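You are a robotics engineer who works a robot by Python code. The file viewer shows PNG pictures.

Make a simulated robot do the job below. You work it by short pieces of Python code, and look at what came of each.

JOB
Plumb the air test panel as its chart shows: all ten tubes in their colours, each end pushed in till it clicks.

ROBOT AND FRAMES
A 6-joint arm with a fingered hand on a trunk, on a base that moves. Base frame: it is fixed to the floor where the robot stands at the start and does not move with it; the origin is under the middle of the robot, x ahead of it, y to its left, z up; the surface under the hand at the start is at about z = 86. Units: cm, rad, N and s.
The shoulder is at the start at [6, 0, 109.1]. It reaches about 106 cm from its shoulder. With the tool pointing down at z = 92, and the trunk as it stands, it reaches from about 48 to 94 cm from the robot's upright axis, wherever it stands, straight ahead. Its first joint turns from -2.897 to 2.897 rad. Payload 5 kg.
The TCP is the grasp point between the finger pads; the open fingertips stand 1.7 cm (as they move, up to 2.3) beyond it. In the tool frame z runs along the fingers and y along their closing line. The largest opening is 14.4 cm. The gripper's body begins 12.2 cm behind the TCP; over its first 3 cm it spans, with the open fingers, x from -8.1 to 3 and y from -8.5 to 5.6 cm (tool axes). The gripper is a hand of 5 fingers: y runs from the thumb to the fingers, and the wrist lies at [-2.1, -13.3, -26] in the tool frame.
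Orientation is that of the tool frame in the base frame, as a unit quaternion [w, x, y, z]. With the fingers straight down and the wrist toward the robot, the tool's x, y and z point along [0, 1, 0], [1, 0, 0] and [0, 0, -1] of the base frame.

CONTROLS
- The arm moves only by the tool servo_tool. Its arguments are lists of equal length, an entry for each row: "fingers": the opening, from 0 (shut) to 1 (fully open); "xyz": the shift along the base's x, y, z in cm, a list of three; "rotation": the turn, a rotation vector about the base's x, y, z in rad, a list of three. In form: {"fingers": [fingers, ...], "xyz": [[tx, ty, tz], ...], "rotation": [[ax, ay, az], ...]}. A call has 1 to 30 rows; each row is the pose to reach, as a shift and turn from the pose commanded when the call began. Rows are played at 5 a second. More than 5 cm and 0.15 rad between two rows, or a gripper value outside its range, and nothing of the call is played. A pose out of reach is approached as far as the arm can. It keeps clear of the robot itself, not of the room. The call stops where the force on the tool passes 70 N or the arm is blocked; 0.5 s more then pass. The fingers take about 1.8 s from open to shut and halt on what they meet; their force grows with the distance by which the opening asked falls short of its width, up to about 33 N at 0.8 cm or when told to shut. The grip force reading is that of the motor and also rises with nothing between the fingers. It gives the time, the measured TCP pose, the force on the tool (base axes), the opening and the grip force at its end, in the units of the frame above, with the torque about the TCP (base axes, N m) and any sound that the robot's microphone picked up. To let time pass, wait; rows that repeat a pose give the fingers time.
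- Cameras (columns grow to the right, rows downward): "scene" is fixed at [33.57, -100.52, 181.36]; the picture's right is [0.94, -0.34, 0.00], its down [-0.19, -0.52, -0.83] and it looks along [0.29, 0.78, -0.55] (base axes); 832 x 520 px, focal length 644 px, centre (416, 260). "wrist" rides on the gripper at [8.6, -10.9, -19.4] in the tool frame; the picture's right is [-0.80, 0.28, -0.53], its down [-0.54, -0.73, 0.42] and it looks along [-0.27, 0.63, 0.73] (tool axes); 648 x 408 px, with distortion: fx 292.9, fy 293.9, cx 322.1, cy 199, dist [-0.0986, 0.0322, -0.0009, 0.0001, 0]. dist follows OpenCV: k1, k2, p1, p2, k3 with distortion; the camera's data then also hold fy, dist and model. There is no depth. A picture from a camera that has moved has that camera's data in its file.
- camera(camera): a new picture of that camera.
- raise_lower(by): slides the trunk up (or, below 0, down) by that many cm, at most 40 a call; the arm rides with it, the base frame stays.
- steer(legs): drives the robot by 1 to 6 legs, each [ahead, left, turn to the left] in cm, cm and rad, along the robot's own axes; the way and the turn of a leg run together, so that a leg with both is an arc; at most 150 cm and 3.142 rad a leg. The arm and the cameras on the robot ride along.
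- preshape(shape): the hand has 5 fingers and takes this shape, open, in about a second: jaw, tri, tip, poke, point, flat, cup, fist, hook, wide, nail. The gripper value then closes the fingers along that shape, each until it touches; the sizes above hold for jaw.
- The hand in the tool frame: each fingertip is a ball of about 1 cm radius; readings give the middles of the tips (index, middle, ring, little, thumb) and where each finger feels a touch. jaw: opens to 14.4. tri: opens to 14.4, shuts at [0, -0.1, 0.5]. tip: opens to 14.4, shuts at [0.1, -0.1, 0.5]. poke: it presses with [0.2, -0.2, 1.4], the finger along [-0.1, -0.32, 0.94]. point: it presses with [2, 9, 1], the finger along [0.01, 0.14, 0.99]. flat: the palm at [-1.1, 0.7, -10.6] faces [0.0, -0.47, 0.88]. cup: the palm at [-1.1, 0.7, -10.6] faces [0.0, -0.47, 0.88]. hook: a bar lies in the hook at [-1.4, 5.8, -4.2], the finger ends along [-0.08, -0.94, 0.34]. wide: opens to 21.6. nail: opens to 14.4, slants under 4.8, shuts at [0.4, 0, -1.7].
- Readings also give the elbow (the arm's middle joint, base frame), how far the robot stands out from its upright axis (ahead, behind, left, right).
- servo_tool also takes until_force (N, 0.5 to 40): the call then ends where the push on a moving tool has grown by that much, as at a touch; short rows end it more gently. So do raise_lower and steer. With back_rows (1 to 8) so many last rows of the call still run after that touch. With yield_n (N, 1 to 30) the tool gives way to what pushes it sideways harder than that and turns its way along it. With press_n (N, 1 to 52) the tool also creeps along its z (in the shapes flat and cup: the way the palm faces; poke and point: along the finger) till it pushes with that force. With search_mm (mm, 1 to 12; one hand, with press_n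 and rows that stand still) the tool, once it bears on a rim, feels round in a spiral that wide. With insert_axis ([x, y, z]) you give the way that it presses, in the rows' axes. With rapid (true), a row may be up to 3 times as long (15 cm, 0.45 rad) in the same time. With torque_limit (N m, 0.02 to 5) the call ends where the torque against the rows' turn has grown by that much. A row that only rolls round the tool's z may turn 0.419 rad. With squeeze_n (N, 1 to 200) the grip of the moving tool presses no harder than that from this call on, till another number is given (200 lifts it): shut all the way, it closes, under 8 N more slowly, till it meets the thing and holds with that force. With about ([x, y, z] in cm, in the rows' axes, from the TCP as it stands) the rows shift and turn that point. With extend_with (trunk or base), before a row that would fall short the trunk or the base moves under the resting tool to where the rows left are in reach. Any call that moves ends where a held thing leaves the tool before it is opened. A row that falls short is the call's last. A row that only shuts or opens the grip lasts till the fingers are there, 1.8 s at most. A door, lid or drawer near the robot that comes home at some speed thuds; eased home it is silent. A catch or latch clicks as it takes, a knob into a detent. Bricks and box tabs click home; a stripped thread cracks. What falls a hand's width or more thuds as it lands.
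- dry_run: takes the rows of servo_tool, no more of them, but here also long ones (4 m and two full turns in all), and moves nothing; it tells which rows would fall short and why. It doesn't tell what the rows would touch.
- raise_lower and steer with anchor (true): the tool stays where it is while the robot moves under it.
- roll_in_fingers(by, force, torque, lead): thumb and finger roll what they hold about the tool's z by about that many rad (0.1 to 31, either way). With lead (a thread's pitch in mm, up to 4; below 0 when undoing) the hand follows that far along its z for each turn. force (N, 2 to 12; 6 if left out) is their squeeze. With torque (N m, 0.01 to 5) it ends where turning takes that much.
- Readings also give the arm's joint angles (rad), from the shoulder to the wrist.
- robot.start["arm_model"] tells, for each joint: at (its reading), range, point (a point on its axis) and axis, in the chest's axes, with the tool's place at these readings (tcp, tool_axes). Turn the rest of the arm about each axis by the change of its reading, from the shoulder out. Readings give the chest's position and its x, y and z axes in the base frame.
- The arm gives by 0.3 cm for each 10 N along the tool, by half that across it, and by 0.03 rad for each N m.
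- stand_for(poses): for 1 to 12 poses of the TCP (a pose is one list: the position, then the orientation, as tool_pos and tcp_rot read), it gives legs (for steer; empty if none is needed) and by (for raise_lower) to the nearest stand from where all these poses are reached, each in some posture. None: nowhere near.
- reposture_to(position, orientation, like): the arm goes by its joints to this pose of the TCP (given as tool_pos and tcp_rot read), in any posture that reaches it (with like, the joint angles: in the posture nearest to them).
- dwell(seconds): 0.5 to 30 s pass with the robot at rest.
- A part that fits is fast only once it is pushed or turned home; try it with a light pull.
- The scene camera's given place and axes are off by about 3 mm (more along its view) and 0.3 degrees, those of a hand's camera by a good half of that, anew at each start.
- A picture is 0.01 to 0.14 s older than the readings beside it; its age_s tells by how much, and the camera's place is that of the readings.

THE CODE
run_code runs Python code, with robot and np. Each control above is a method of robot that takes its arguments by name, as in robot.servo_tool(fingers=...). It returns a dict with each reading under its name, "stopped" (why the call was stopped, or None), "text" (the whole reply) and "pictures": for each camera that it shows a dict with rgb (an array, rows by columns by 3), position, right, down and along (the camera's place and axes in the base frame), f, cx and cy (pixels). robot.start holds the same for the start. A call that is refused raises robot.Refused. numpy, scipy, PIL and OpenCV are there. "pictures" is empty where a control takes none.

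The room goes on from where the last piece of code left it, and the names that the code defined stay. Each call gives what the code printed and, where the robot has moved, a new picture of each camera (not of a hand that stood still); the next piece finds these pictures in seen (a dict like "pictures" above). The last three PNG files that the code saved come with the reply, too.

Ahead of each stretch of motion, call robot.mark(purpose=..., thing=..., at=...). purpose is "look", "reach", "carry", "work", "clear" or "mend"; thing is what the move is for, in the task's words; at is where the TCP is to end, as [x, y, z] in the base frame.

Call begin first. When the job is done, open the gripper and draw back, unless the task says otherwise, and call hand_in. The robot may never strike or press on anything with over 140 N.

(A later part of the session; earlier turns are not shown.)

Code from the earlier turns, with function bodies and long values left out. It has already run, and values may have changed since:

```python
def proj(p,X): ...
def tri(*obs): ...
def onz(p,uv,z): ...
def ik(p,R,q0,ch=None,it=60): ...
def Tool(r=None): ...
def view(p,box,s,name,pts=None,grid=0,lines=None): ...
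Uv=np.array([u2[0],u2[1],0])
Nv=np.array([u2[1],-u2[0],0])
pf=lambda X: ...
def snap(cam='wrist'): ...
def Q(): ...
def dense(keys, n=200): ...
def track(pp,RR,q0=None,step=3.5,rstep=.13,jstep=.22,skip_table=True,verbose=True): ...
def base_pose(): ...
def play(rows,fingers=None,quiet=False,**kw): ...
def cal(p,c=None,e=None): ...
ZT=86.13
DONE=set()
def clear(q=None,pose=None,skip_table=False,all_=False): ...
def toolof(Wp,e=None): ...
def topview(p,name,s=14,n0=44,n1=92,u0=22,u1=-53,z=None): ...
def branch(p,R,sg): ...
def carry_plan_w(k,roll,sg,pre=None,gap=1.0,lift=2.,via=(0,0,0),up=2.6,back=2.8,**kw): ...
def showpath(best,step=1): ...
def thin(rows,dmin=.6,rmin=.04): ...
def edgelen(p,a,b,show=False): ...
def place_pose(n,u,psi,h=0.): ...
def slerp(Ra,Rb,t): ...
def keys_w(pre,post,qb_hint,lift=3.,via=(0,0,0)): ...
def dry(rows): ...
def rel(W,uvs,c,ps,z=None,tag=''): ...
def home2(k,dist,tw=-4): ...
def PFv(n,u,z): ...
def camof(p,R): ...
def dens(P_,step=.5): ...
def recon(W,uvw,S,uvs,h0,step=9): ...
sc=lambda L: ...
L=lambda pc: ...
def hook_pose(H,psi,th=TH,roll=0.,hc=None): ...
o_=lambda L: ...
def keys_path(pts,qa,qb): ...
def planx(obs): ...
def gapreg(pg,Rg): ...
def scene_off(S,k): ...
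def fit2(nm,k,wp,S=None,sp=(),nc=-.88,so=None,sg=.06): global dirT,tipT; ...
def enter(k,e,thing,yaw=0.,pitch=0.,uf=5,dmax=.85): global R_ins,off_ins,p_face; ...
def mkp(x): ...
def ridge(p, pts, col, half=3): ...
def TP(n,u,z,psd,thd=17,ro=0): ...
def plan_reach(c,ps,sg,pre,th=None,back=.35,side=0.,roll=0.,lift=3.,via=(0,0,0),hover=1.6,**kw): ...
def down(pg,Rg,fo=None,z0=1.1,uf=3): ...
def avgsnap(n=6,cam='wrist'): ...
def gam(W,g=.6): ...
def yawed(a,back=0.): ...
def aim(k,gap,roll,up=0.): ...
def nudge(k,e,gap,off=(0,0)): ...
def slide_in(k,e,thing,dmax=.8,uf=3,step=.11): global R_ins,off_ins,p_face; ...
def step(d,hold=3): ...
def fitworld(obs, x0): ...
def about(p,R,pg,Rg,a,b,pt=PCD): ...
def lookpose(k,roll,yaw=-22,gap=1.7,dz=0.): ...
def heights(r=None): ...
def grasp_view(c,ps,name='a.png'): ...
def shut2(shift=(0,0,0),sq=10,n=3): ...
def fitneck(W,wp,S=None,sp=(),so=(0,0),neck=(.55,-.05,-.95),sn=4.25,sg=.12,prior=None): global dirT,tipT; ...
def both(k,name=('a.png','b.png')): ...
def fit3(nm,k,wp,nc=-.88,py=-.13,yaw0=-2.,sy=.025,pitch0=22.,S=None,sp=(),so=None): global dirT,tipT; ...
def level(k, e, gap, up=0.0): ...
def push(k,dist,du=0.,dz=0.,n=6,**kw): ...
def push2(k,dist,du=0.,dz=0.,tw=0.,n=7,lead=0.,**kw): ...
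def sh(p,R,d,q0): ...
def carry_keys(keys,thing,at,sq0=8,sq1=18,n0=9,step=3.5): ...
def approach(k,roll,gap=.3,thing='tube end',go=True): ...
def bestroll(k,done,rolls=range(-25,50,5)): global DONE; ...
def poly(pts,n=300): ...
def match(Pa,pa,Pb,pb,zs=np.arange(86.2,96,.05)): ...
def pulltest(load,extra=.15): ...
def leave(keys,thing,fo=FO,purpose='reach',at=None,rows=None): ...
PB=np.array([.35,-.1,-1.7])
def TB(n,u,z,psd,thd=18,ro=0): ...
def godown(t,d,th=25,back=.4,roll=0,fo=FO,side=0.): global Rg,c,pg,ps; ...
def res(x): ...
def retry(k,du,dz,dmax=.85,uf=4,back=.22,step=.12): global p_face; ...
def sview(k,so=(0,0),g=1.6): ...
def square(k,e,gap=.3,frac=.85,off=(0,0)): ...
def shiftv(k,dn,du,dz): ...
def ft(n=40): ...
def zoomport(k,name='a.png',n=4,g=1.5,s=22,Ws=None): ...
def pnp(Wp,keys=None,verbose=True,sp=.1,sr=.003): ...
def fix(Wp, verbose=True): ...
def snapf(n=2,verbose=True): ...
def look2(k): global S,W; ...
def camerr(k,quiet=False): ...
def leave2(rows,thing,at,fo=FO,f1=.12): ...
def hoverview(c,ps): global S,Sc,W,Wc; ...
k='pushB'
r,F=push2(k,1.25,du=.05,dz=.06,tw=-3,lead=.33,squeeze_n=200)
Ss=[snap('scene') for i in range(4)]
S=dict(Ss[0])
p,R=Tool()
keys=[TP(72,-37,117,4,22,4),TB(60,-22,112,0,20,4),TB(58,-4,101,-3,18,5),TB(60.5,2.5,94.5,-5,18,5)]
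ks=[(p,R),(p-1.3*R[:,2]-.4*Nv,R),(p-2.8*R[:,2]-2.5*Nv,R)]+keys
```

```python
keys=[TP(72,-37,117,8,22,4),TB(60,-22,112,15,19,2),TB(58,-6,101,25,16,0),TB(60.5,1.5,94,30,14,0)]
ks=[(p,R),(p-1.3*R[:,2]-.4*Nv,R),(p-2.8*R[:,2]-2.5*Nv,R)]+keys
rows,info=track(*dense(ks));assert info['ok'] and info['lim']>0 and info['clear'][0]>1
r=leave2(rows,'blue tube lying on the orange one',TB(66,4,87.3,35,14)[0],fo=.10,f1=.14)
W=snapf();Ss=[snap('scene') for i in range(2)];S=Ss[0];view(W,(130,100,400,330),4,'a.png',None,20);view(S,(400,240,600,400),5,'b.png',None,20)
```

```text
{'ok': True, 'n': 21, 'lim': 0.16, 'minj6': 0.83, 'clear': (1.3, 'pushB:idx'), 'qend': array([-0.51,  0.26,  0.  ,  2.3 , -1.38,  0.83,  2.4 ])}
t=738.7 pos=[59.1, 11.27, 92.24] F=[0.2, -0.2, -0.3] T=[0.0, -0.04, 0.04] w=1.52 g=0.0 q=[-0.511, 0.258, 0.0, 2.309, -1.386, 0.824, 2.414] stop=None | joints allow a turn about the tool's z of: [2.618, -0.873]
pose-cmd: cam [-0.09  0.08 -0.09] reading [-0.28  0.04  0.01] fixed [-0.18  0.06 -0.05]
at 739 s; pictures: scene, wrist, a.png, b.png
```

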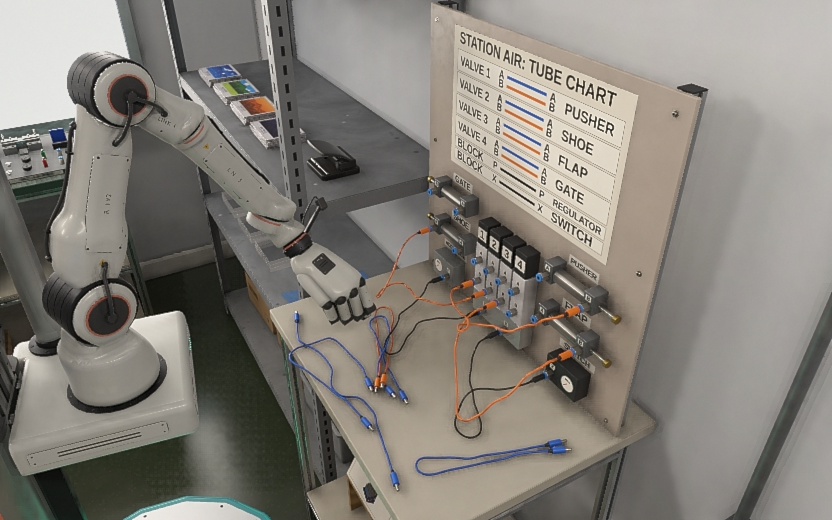

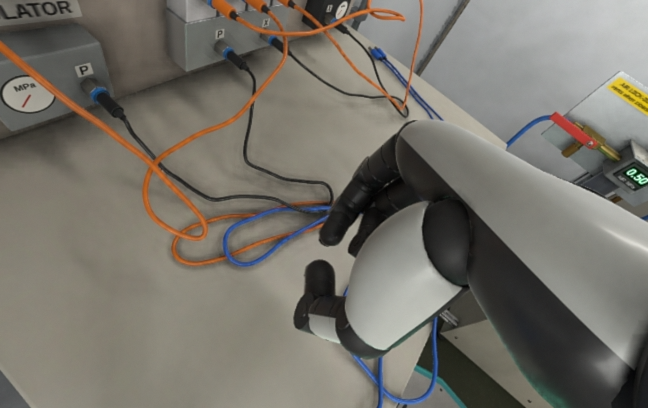

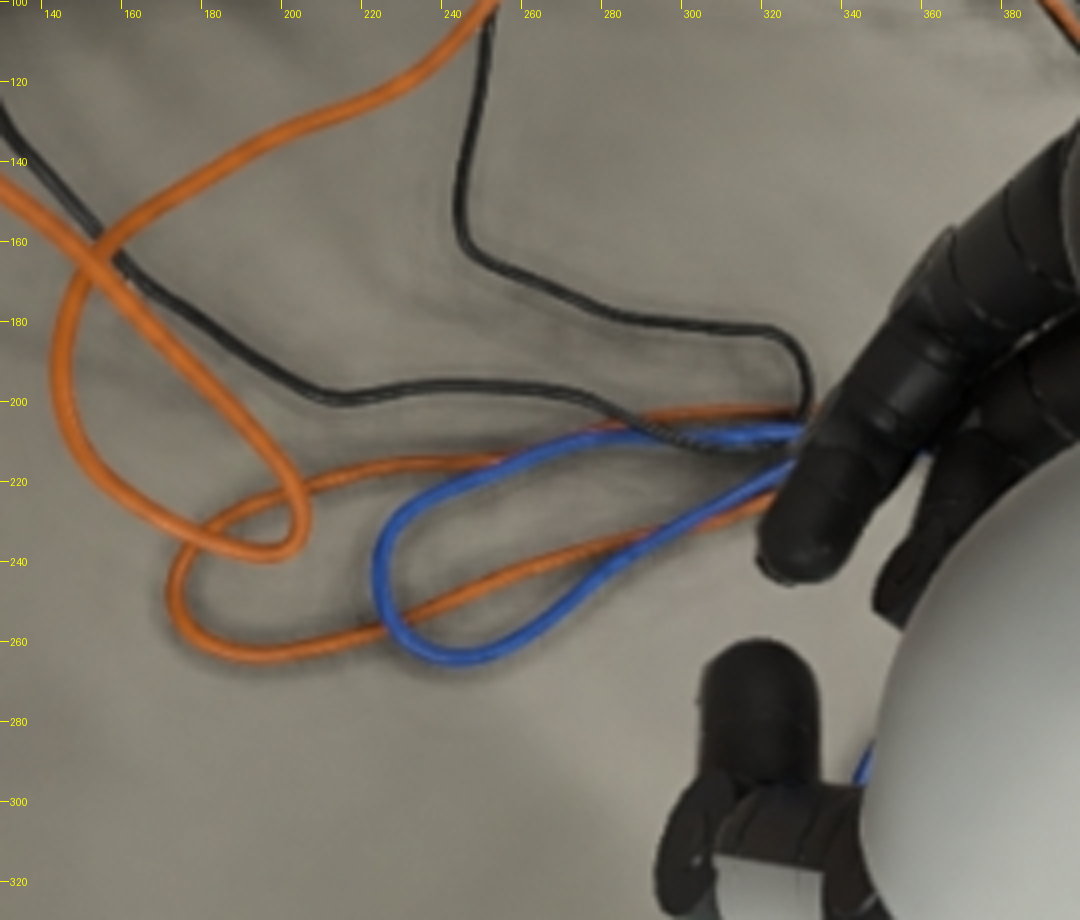

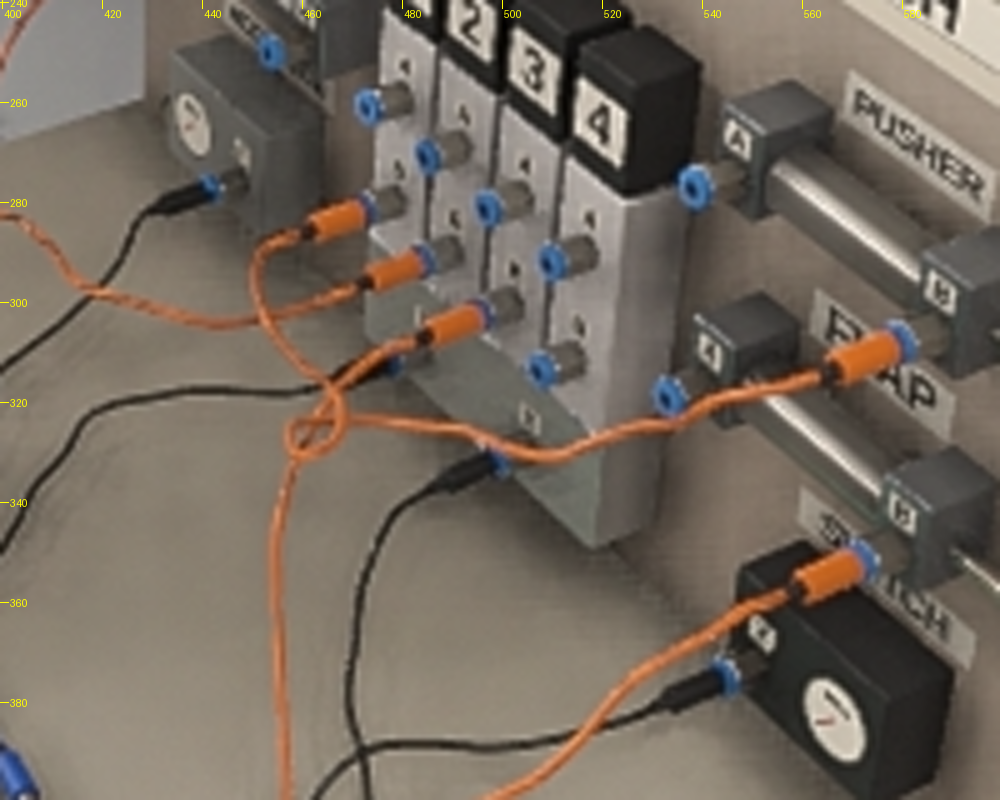

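```python
Wc=cal(W);Sc=cal(S)
print('blue');XB=match(Wc,[(292,235),(270,252),(255,262),(243,264),(232,260),(226,252),(224,242),(227,232),(238,223),(255,217),(275,210)],Sc,[(379,345),(377.5,340),(374,332),(370.5,326),(369.5,321.5),(371,318.5),(375,316.3),(380,315.3),(384,316.5),(386.3,320),(387.7,326),(388.8,331),(388,338)],zs=np.arange(86.0,89.5,.05))
print('orange on table');
for uv in [(280,236),(260,242),(240,250),(220,258),(195,263),(174,250),(185,230),(210,220),(235,215)]: print(uv,pf(onz(Wc,uv,ZT+.22)).round(1))
print('tail',tri((Wc,(201,237)),(Sc,(376.5,296.5))),pf(tri((Wc,(201,237)),(Sc,(376.5,296.5)))[0]))
view(W,(200,0,440,60),5,'a.png',None,10)
```

```text
blue
(292, 235) [64.2 -1.6 86.9] err 0.0 range 86.0..89.4
(270, 252) [64.5  1.4 86.8] err 0.3 range 86.0..88.0
(255, 262) [64.9  2.8 86. ] err 0.8 range 86.0..87.0
(243, 264) [65.5  3.9 86.3] err 0.0 range 86.0..86.6
(232, 260) [66.5  4.4 86.5] err 0.1 range 86.3..86.8
(226, 252) [67.4  4.3 86.7] err 0.0 range 86.4..86.9
(224, 242) [68.2  3.9 86.9] err 0.1 range 86.7..87.2
(227, 232) [68.7  3.  87. ] err 0.0 range 86.0..87.4
(238, 223) [68.7  1.7 87.3] err 0.1 range 86.2..88.1
(255, 217) [68.1 -0.2 87. ] err 0.0 range 86.1..89.4
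(275, 210) [67.4 -2.4 87. ] err 0.1 range 86.5..87.7
orange on table
(280, 236) [65.1 -0.9 86.4]
(260, 242) [66.   1.1 86.4]
(240, 250) [66.7  3.1 86.4]
(220, 258) [67.4  5.  86.4]
(195, 263) [68.6  6.9 86.4]
(174, 250) [70.8  7.4 86.4]
(185, 230) [71.7  5.5 86.4]
(210, 220) [71.   3.  86.4]
(235, 215) [69.8  0.8 86.4]
tail (array([66.66, 17.38, 90.76]), [0.06, 0.06]) [68.62  6.17 90.76]
at 739 s; pictures: a.png
```

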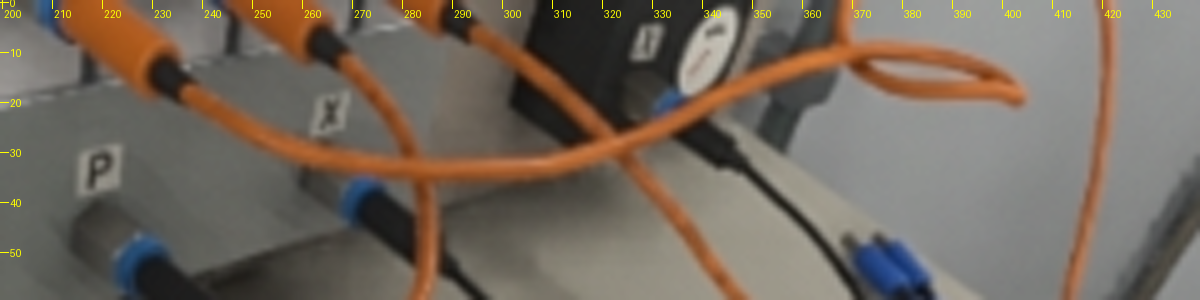

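```python
print(pf(tri((Wc,(402,18)),(Sc,(458,329)))[0]))
for hd in (65,75,85,95):
    p_,R_=TB(68.6,2.0,87.75,hd,12,0);q=Q()
    for a,b in zip(*dense([base_pose(),(p_+[0,0,3],R_),(p_,R_)],60)): q,e=ik(a,b,q)
    print(hd,q.round(2),'%.4f'%e,clear(q,skip_table=True,all_=True)[:2]);
    for sg in (1,-1):
        q=branch(p_,R_,sg);print('   ',None if q is None else q.round(2))
```

```text
[ 71.39 -24.39 101.71]
65 [-0.29  0.48  0.    2.18 -2.13  0.36  2.67] 0.0000 [(1.8, 'table:thb2'), (9.3, 'reg:pip')]
    [-0.29  0.48  0.    2.18 -2.13  0.36  2.67]
    [-0.29  0.48  0.    2.18  1.2  -0.36 -0.28]
75 [-0.23  0.48  0.    2.19 -2.57  0.27  2.97] 0.0000 [(1.8, 'table:thb2'), (8.3, 'reg:pip')]
    [-0.23  0.48  0.    2.19 -2.57  0.27  2.97]
    [-0.23  0.48  0.    2.19  0.7  -0.27 -0.04]
85 [-0.17  0.48  0.    2.18 -3.25  0.23  3.46] 0.0000 [(1.8, 'table:thb2'), (7.4, 'reg:pip')]
    None
    [-0.17  0.48  0.    2.18  0.01 -0.23  0.43]
95 [-0.11  0.5   0.    2.15 -3.96  0.26  3.96] 0.0000 [(1.8, 'table:thb2'), (6.6, 'reg:pip')]
    [-0.11  0.5   0.    2.15  2.33  0.26 -2.32]
    [-0.11  0.5   0.    2.15 -0.69 -0.26  0.95]
at 739 s; pictures: none, as the robot has not moved
```

```python
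XK=match(Wc,[(290,205),(275,199),(255,196),(235,197),(215,199),(200,196),(180,180)],Sc,[(384,343),(386.5,337),(390,332),(394,327),(397.5,321),(398.7,314),(402,311),(410,305),(418,299)],zs=np.arange(86.0,91,.05))
view(S,(355,295,425,365),14,'a.png',{i:proj(Sc,x) for i,x in enumerate(XB)},10)
```

```text
(290, 205) [66.6 -3.8 87.4] err 0.1 range 87.2..87.7
(275, 199) [68.1 -2.9 87.7] err 0.1 range 87.5..87.9
(255, 196) [69.7 -1.6 87.6] err 0.0 range 87.4..87.8
(235, 197) [71.  -0.1 87.5] err 0.1 range 87.2..87.8
(215, 199) [72.1  1.5 87.4] err 0.1 range 87.1..87.6
(200, 196) [73.3  2.3 87.2] err 0.1 range 87.0..87.4
(180, 180) [75.7  2.8 87.7] err 0.1 range 87.5..87.9
at 739 s; pictures: a.png
```

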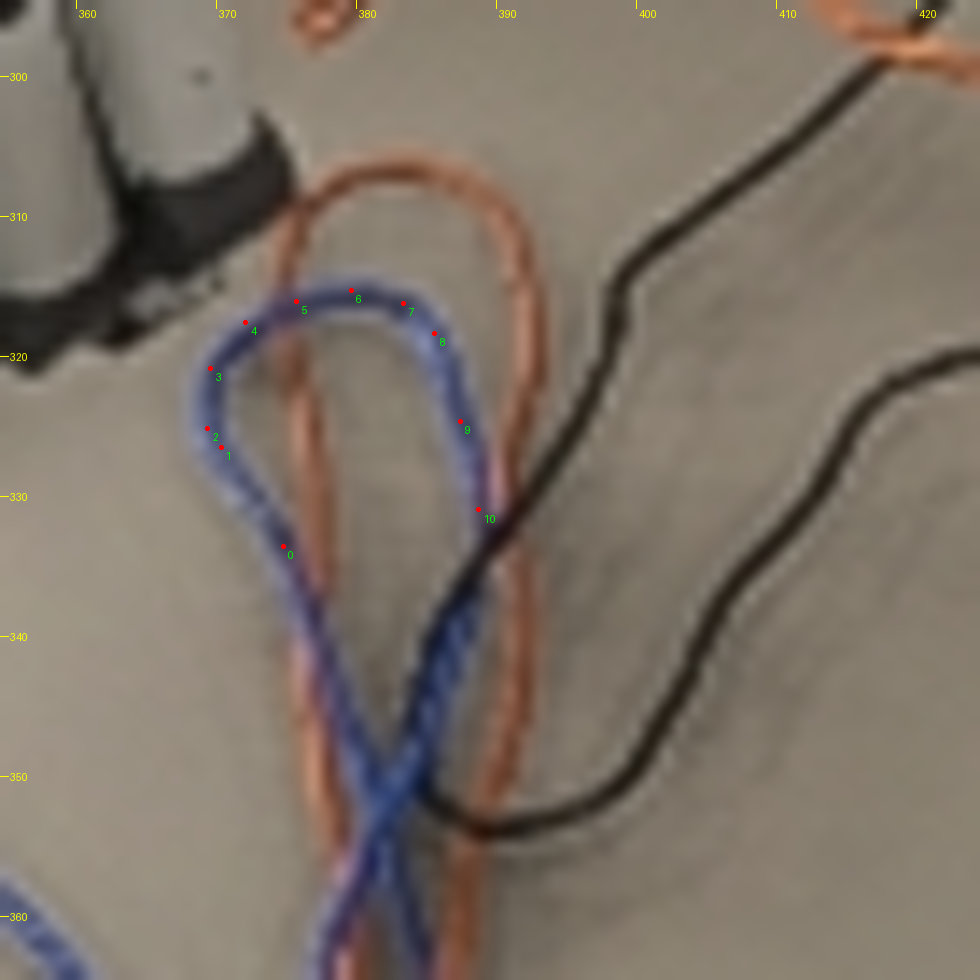

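```python
keys=[base_pose(),TB(65.5,1.3,91,52,13,0),TB(68.55,2.05,89.2,67,12,0),TB(68.7,2.1,88.3,68,12,0),TB(68.7,2.1,87.68,68,12,0)]
rows,info=track(*dense(keys),step=1.6,rstep=.11);assert info['ok'] and info['lim']>0
r=play(rows,.09);W=snapf();Wc=cal(W);P0,R0=toolof(W)
view(W,(250,190,390,310),8,'a.png',None,10,[proj(Wc,np.array(XB[4:]))]);print(pf(P0+R0@PB),r['fingertips'])
S=snap('scene');view(S,(345,285,425,365),12,'b.png',None,10)
```

```text
{'ok': True, 'n': 10, 'lim': 0.26, 'minj6': 0.32, 'clear': (1.7, 'table:thb2'), 'qend': array([-0.28,  0.48,  0.  ,  2.18, -2.24,  0.33,  2.74])}
t=741.2 pos=[66.98, 13.08, 85.86] F=[0.0, -0.8, 1.1] T=[-0.01, -0.02, 0.03] w=1.26 g=0.1 q=[-0.276, 0.475, 0.0, 2.197, -2.236, 0.333, 2.747] stop=None | joints allow a turn about the tool's z of: [0.0, 0.0]
pose-cmd: cam [-0.27 -0.01 -0.03] reading [-0.4  -0.1  -0.05] fixed [-0.41 -0.09 -0.09]
[68.3   2.   87.59] [[0.39, 1.76, -1.57], [-1.12, -0.66, -6.73], [-3.48, -1.02, -7.77], [-5.11, -1.14, -8.79], [0.27, -1.73, -1.88]]
at 741 s; pictures: scene, wrist, a.png, b.png
```

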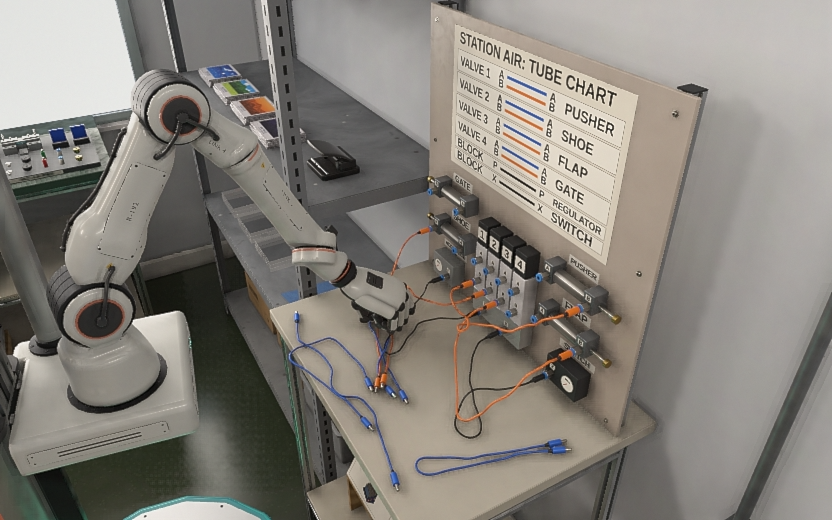

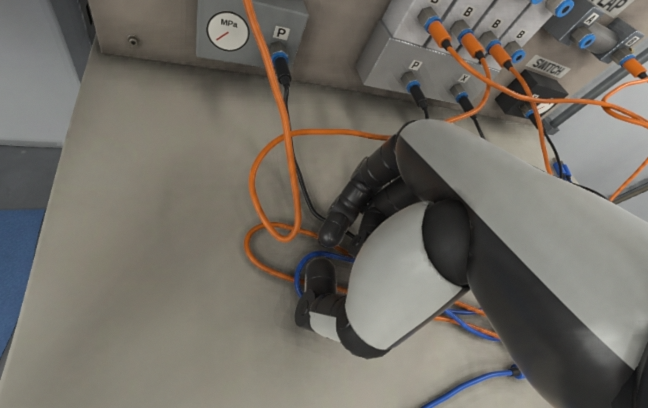

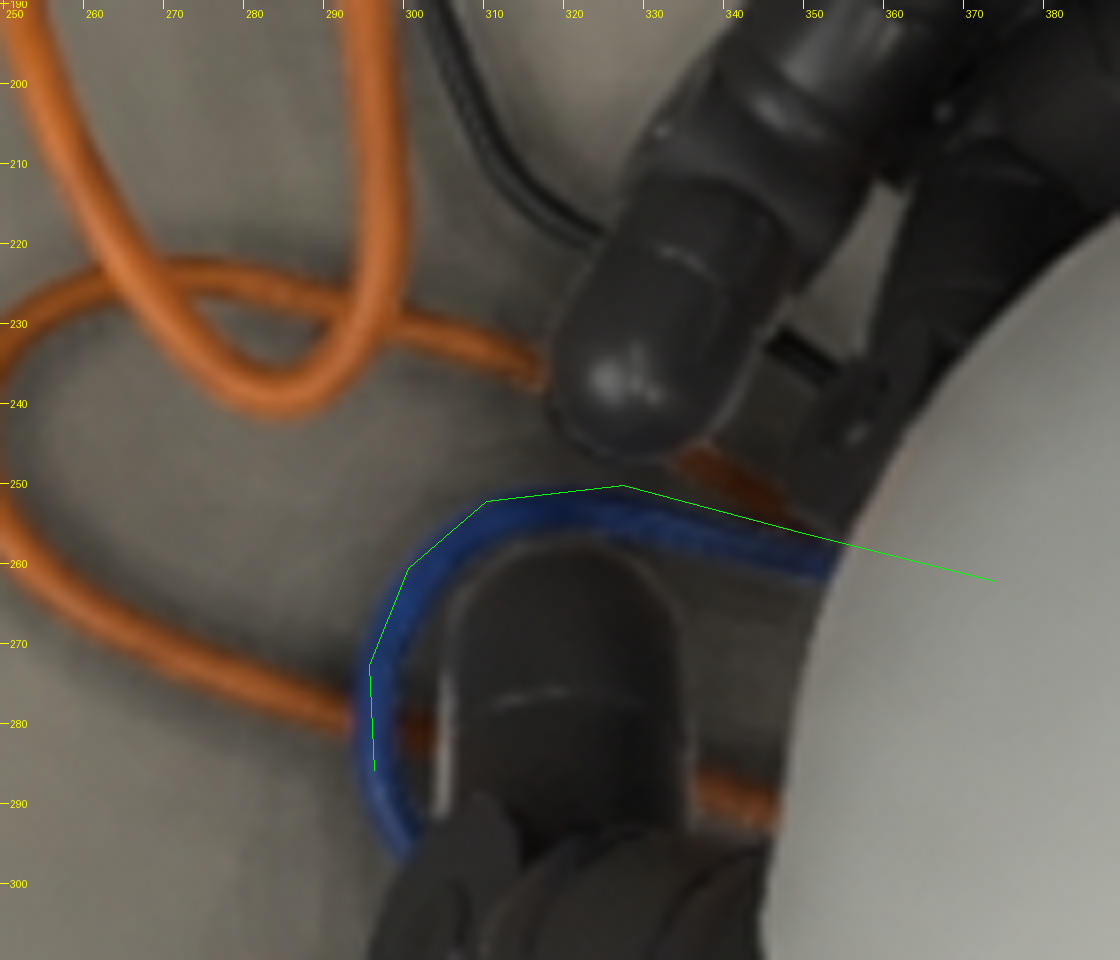

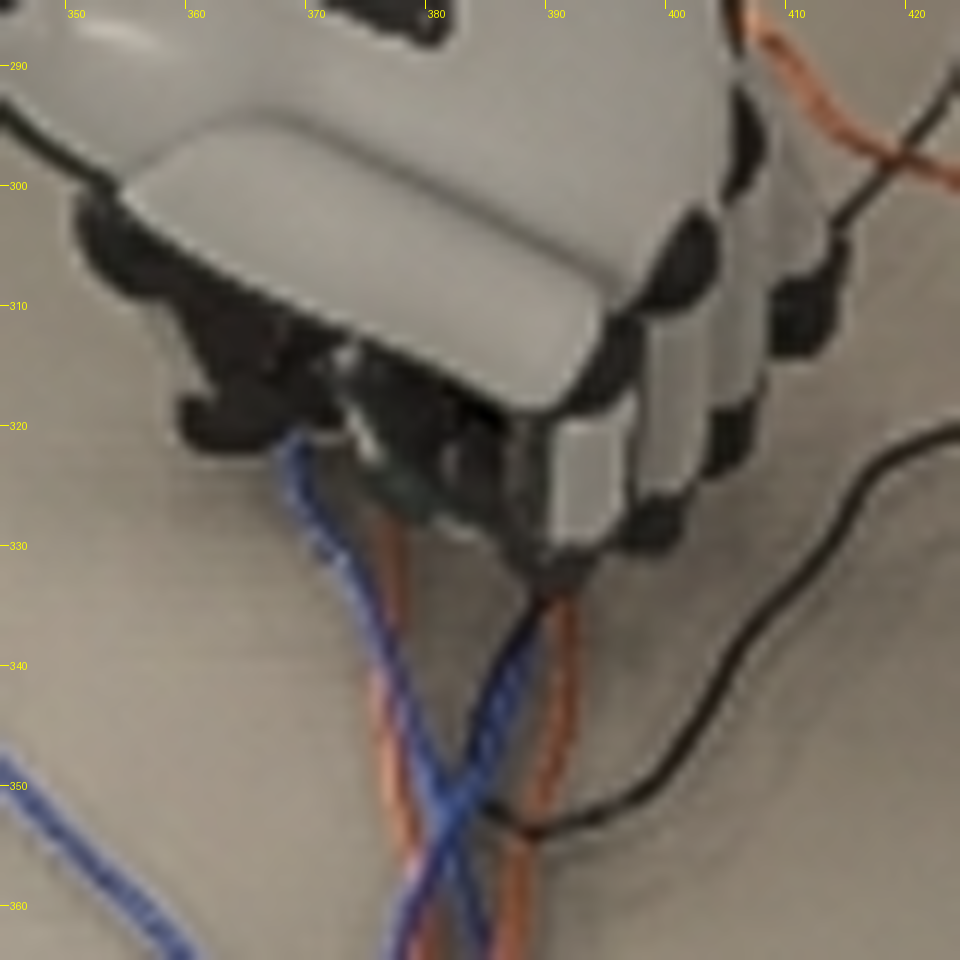

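```python
robot.mark(purpose='carry',thing='blue tube, off the orange one',at=TB(55,-6,87.8,10,10)[0].tolist())
p,R=base_pose();r=play([(p,R)]*4,0.0,squeeze_n=12)
r=play([(p+[0,0,.5],R),(p+[0,0,1.4]-.4*Nv,R),(p+[0,0,2.6]-1.2*Nv-.4*Uv,R)],0.0)
W=snap();view(W,(250,190,390,310),8,'a.png',None,10);print(r['fingertips'])
```

```text
t=742.9 pos=[66.99, 13.09, 85.88] F=[0.1, -0.2, 1.1] T=[0.03, -0.02, 0.0] w=0.01 g=11.7 q=[-0.278, 0.475, 0.0, 2.197, -2.236, 0.335, 2.747] stop=None | mean force: [-0.04, 0.31, 0.15] | joints allow a turn about the tool's z of: [0.0, 0.0]
t=744.0 pos=[66.01, 12.57, 88.45] F=[0.6, 0.1, 0.7] T=[0.02, 0.01, 0.02] w=0.01 g=12.0 q=[-0.271, 0.386, 0.0, 2.243, -2.114, 0.307, 2.628] stop=None | joints allow a turn about the tool's z of: [0.0, 0.0]
[[0.49, 0.86, -1.43], [-1.15, -0.3, -8.3], [-3.47, -0.56, -9.23], [-5.24, -0.69, -9.99], [0.32, -1.01, -1.73]]
at 744 s; pictures: scene, wrist, a.png
```

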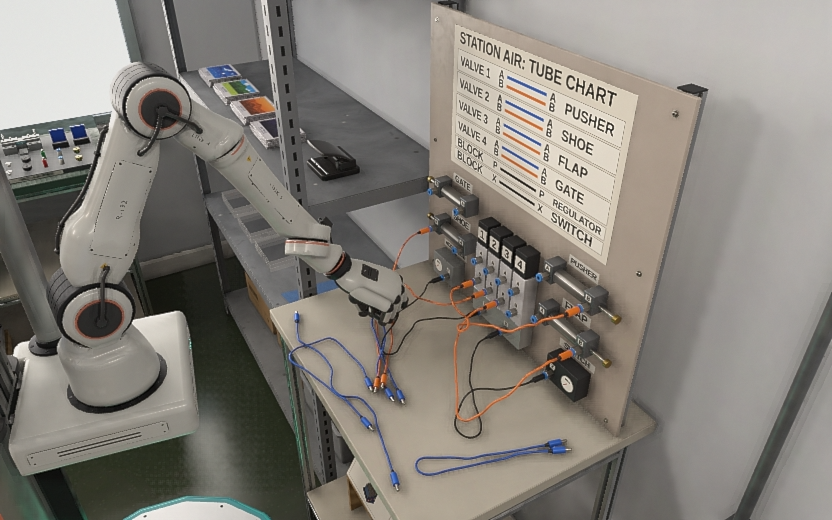

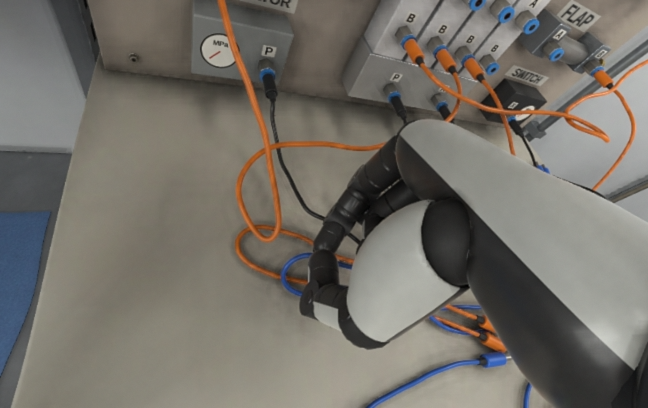

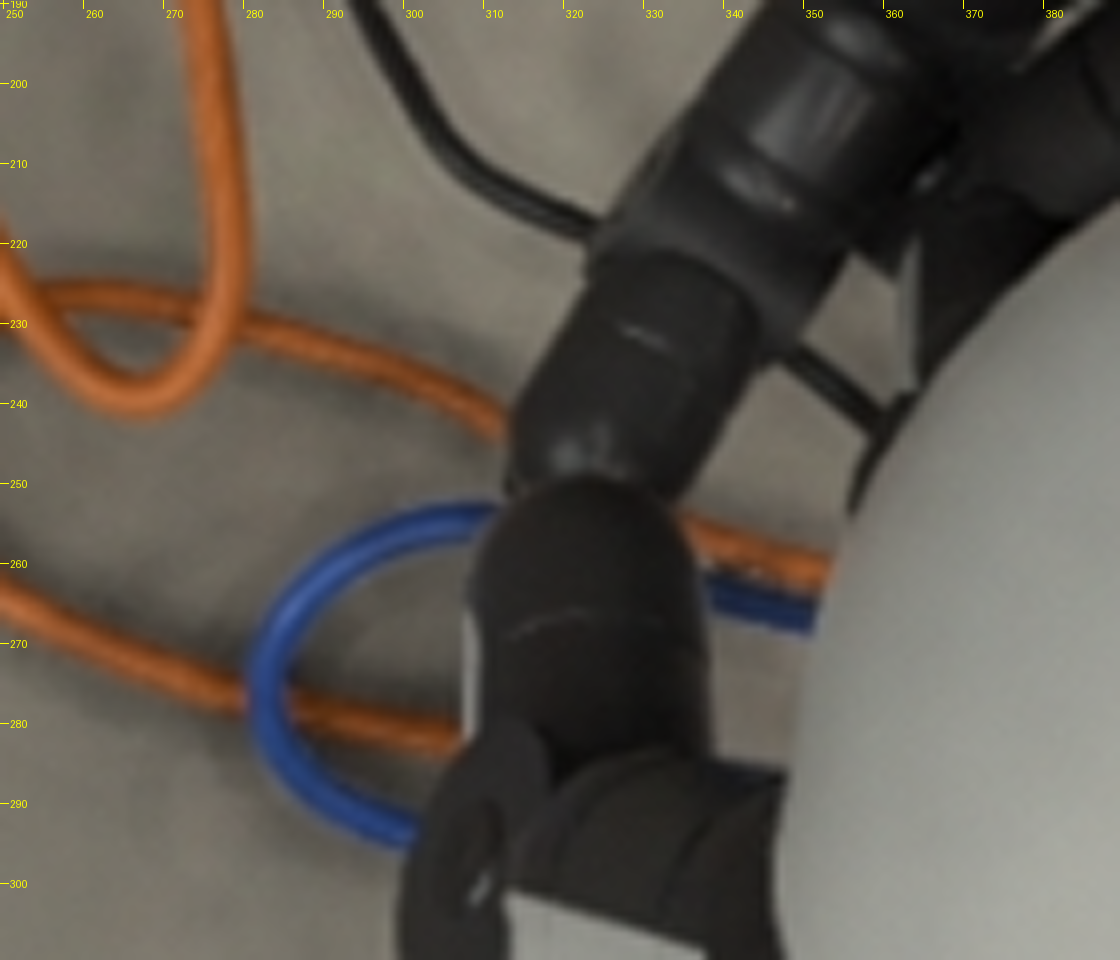

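```python
W=snapf();Wc=cal(W)
for nm,z,pts in [('B',86.75,[(296,291),(286,285),(282.5,277),(285,266),(293,258.5),(302,255),(310,254.3),(338,263),(350,266)]),('Or',86.35,[(260,227),(280,230),(298,236),(312,243),(337,256),(352,261)]),('Of',86.35,[(252,263.5),(265,272),(280,277.5),(305,282)])]:
    print(nm,[pf(onz(Wc,uv,z))[:2].round(2).tolist() for uv in pts])
print(pf(toolof(W)[0]+toolof(W)[1]@PB))
for hd,th in ((74,12),(78,8),(74,6),(78,18)):
    p_,R_=TB(68.5,2.6,87.2,hd,th,0);print(hd,th,ik(p_,R_,Q())[0].round(2))
```

```text
pose-cmd: cam [-0.38  0.05 -0.02] reading [-0.24 -0.04 -0.06] fixed [-0.32  0.07 -0.02]
B [[65.55, 3.44], [66.14, 4.17], [66.82, 4.34], [67.71, 3.97], [68.28, 3.15], [68.51, 2.29], [68.51, 1.55], [67.44, -0.91], [67.03, -2.02]]
Or [[71.57, 5.45], [71.17, 3.7], [70.48, 2.13], [69.7, 0.94], [68.22, -1.21], [67.58, -2.61]]
Of [[68.34, 6.55], [67.51, 5.6], [66.91, 4.44], [66.27, 2.37]]
[67.19  1.76 90.26]
74 12 [-0.25  0.49  0.    2.19 -2.52  0.29  2.94]
78 8 [-0.26  0.49  0.    2.17 -2.37  0.27  2.7 ]
74 6 [-0.3   0.49  0.    2.15 -2.05  0.33  2.43]
78 18 [-0.17  0.5   0.    2.22 -3.24  0.33  3.57]
at 744 s; pictures: none, as the robot has not moved
```

```python
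robot.mark(purpose='mend',thing='blue tube lying on the orange one',at=TB(68.8,2.55,87.2,80,7)[0].tolist())
pg,Rg=TB(68.45+.33,2.55,87.15,80,7,0)
rows,info=track(*dense([base_pose(),(pg+[0,0,1.6],Rg)]),step=1.2,rstep=.09);assert info['lim']>0
r=play(rows,.055,quiet=True);r=down(pg,Rg,fo=.055,uf=2.5)
W=snapf();Wc=cal(W);P0,R0=toolof(W);print(pf(P0+R0@PB));view(W,(250,190,390,310),8,'a.png',None,10)
```

```text
{'ok': True, 'n': 5, 'lim': 0.33, 'minj6': 0.23, 'clear': (2.9, 'table:thb2'), 'qend': array([-0.26,  0.46,  0.  ,  2.16, -2.24,  0.23,  2.55])}
t=747.2 pos=[67.16, 13.32, 85.63] F=[-0.2, 0.8, 2.0] T=[0.01, -0.03, 0.02] w=0.81 g=0.0 q=[-0.257, 0.482, 0.0, 2.171, -2.353, 0.258, 2.655] stop=stopped in row 6: the force on the tool changed by as much as was asked; the commanded pose now lies on the row's line, as far along as the tool got | joints allow a turn about the tool's z of: [0.0, 0.0] | stopped in row 6: the force on the tool changed by as much as was asked; the commanded pose now lies on the row's line, as far along as the tool got
ball heights [1.21, 1.38]
pose-cmd: cam [-0.14  0.15  0.02] reading [0. 0. 0.] fixed [-0.07  0.08  0.02]
[68.49  2.41 87.41]
at 747 s; pictures: scene, wrist, a.png
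```

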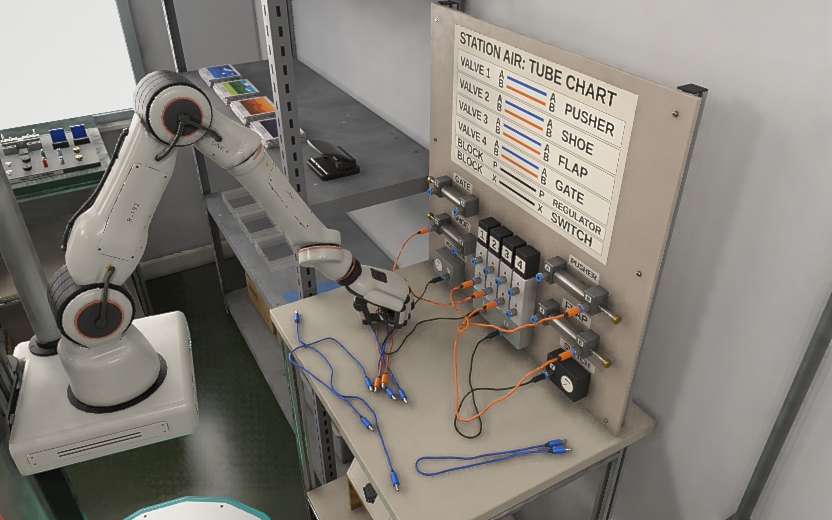

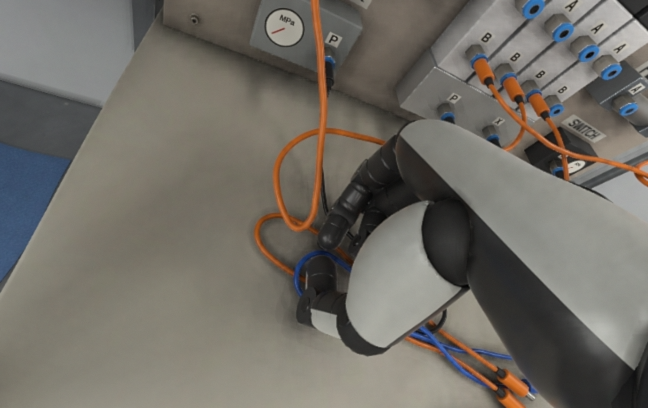

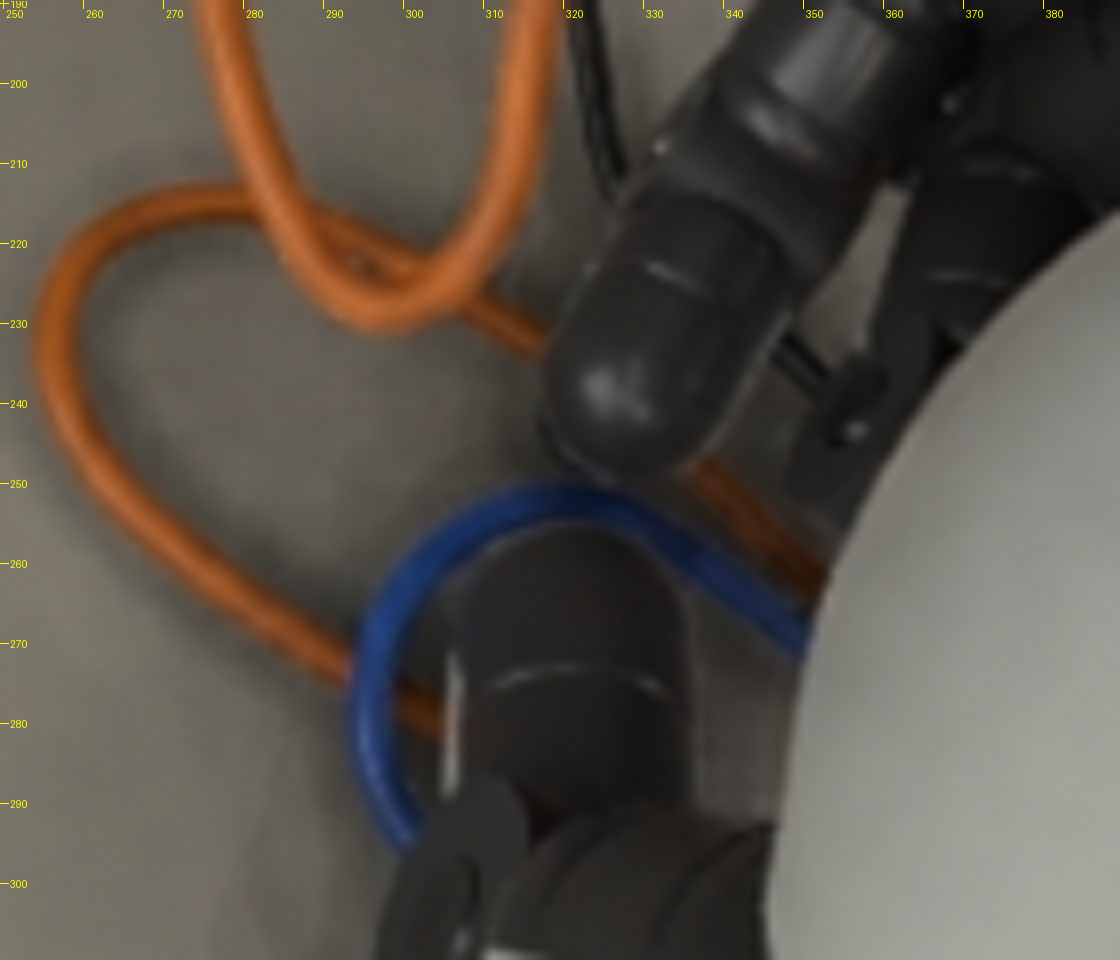

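```python
r=shut2(sq=12,n=3);p,R=Tool()
robot.mark(purpose='carry',thing='blue tube, off the orange one',at=TB(55,-6,87.8,10,10)[0].tolist())
r=play([(p+[0,0,.6],R),(p+[0,0,1.6]-.4*Nv,R),(p+[0,0,2.8]-1.2*Nv-.4*Uv,R)],0.0)
W=snap();view(W,(250,190,390,310),8,'a.png',None,10);print(r['fingertips'])
```

```text
t=748.7 pos=[67.15, 13.35, 85.6] F=[1.5, -0.9, 1.6] T=[0.01, 0.0, -0.02] w=0.0 g=12.3 q=[-0.257, 0.482, 0.0, 2.169, -2.351, 0.258, 2.655] stop=None | mean force: [0.86, -0.12, 2.15] | joints allow a turn about the tool's z of: [0.0, 0.0]
[[0.53, 0.77, -1.61], [-1.17, -0.45, -7.51], [-3.52, -0.93, -8.61], [-5.13, -1.11, -9.46], [0.39, -0.95, -1.78]]
t=749.8 pos=[65.95, 12.92, 88.48] F=[0.2, 0.3, 0.2] T=[-0.03, 0.04, 0.03] w=0.0 g=11.6 q=[-0.251, 0.387, 0.0, 2.217, -2.18, 0.223, 2.492] stop=None | joints allow a turn about the tool's z of: [0.0, 0.0]
[[0.58, 0.72, -1.59], [-1.19, -0.29, -8.31], [-3.63, -0.54, -9.34], [-5.2, -0.73, -10.04], [0.39, -0.95, -1.78]]
at 750 s; pictures: scene, wrist, a.png
```

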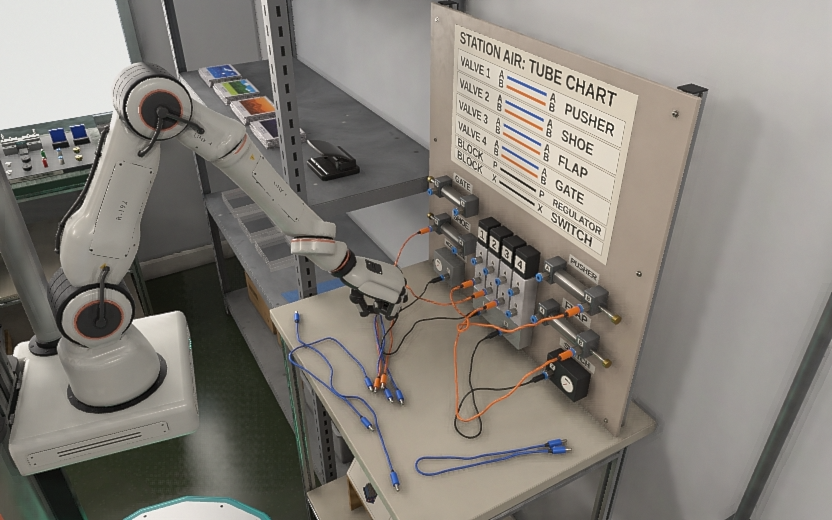

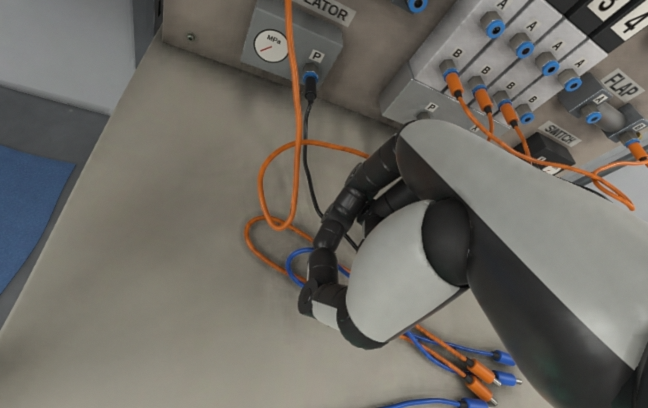

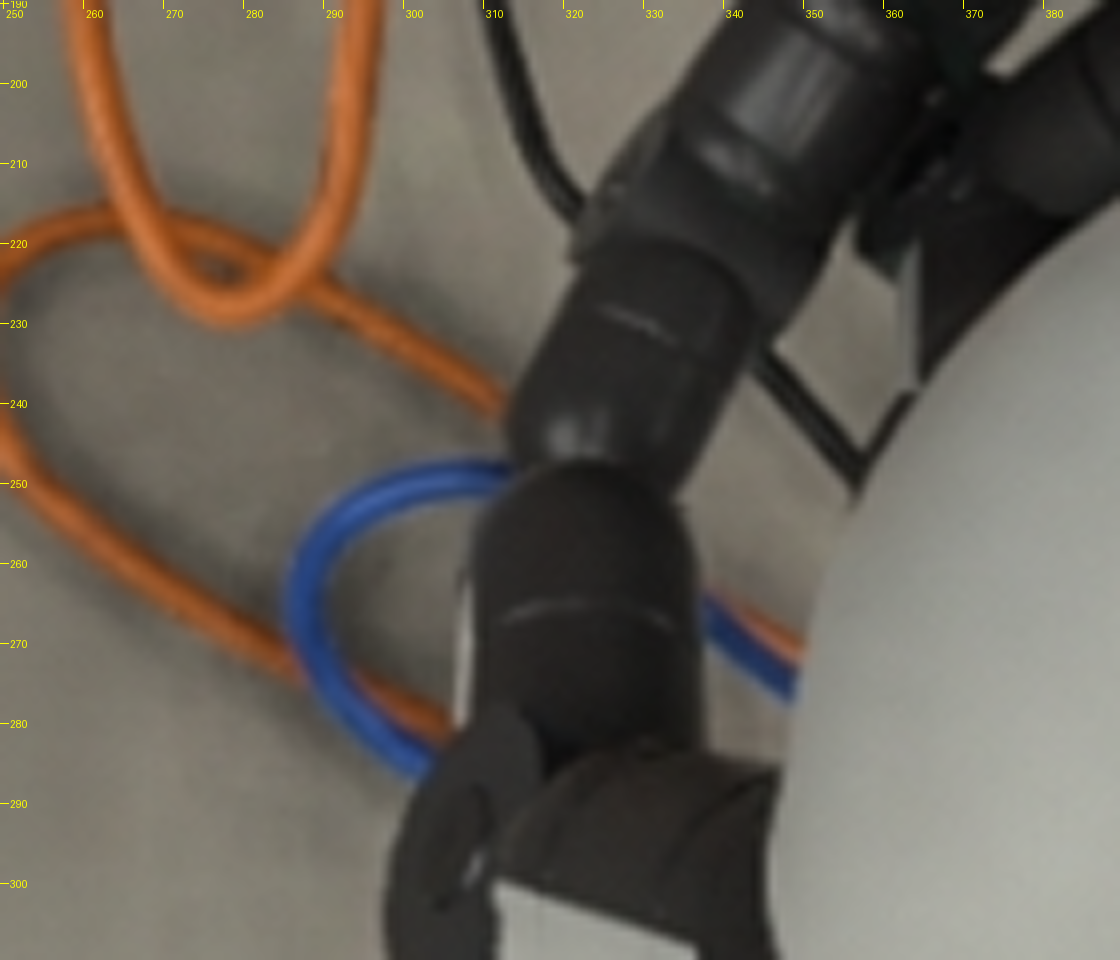

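```python
S=snap('scene');Sc=cal(S);P0,R0=toolof(W);view(S,(345,285,425,410),9,'b.png',{'p':proj(Sc,P0+R0@(PB+[0,0,.7]))},10)
```

```text
at 750 s; pictures: b.png
```

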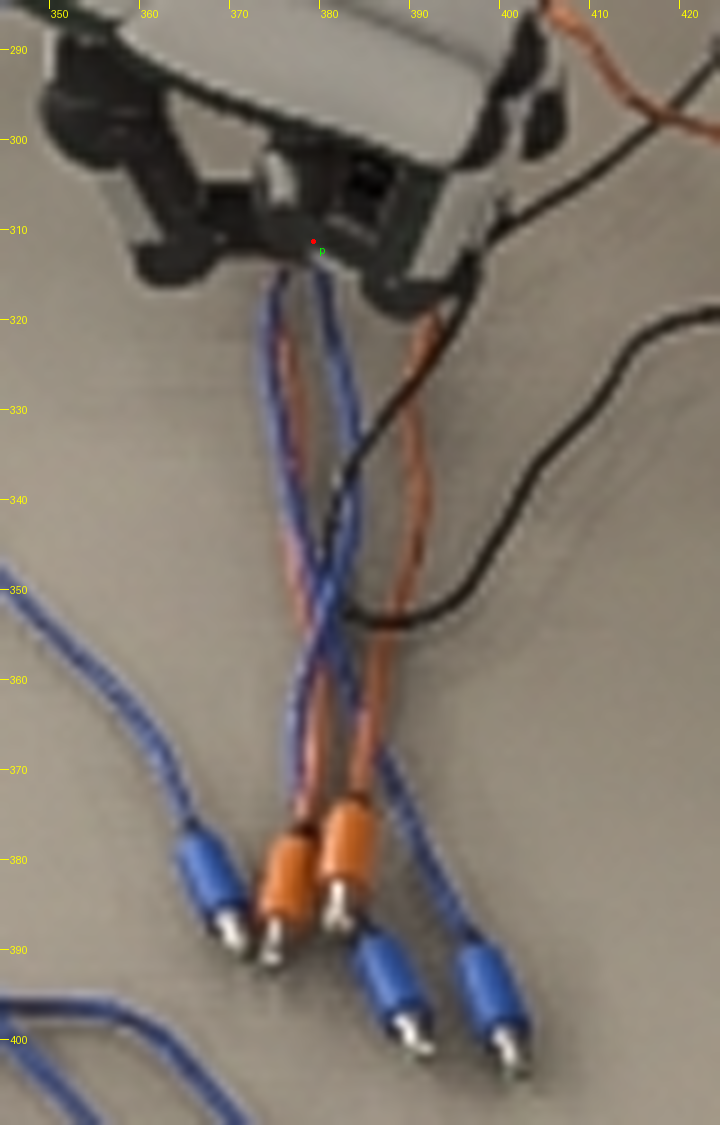

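```python
keys=[base_pose(),TB(64.8,2,95,68,7,0),TB(63.5,3,101,55,6,2),TB(63,3,107,45,5,4)]
rows,info=track(*dense(keys),step=1.2,rstep=.08);assert info['ok'] and info['lim']>0 and info['clear'][0]>1
r=play(rows,0.0,until_force=5)
S=snap('scene');view(S,(320,220,450,420),5,'b.png',None,10)
```

```text
{'ok': True, 'n': 17, 'lim': 0.29, 'minj6': 0.22, 'clear': (4.3, 'table:thb2'), 'qend': array([-0.45,  0.06,  0.  ,  2.09, -0.98,  0.98,  1.45])}
t=757.4 pos=[61.29, 13.27, 105.19] F=[0.4, -0.6, 0.4] T=[0.0, -0.03, 0.01] w=0.0 g=11.6 q=[-0.447, 0.059, 0.0, 2.091, -0.972, 0.986, 1.447] stop=None | joints allow a turn about the tool's z of: [2.967, -0.698]
at 758 s; pictures: scene, wrist, b.png
```

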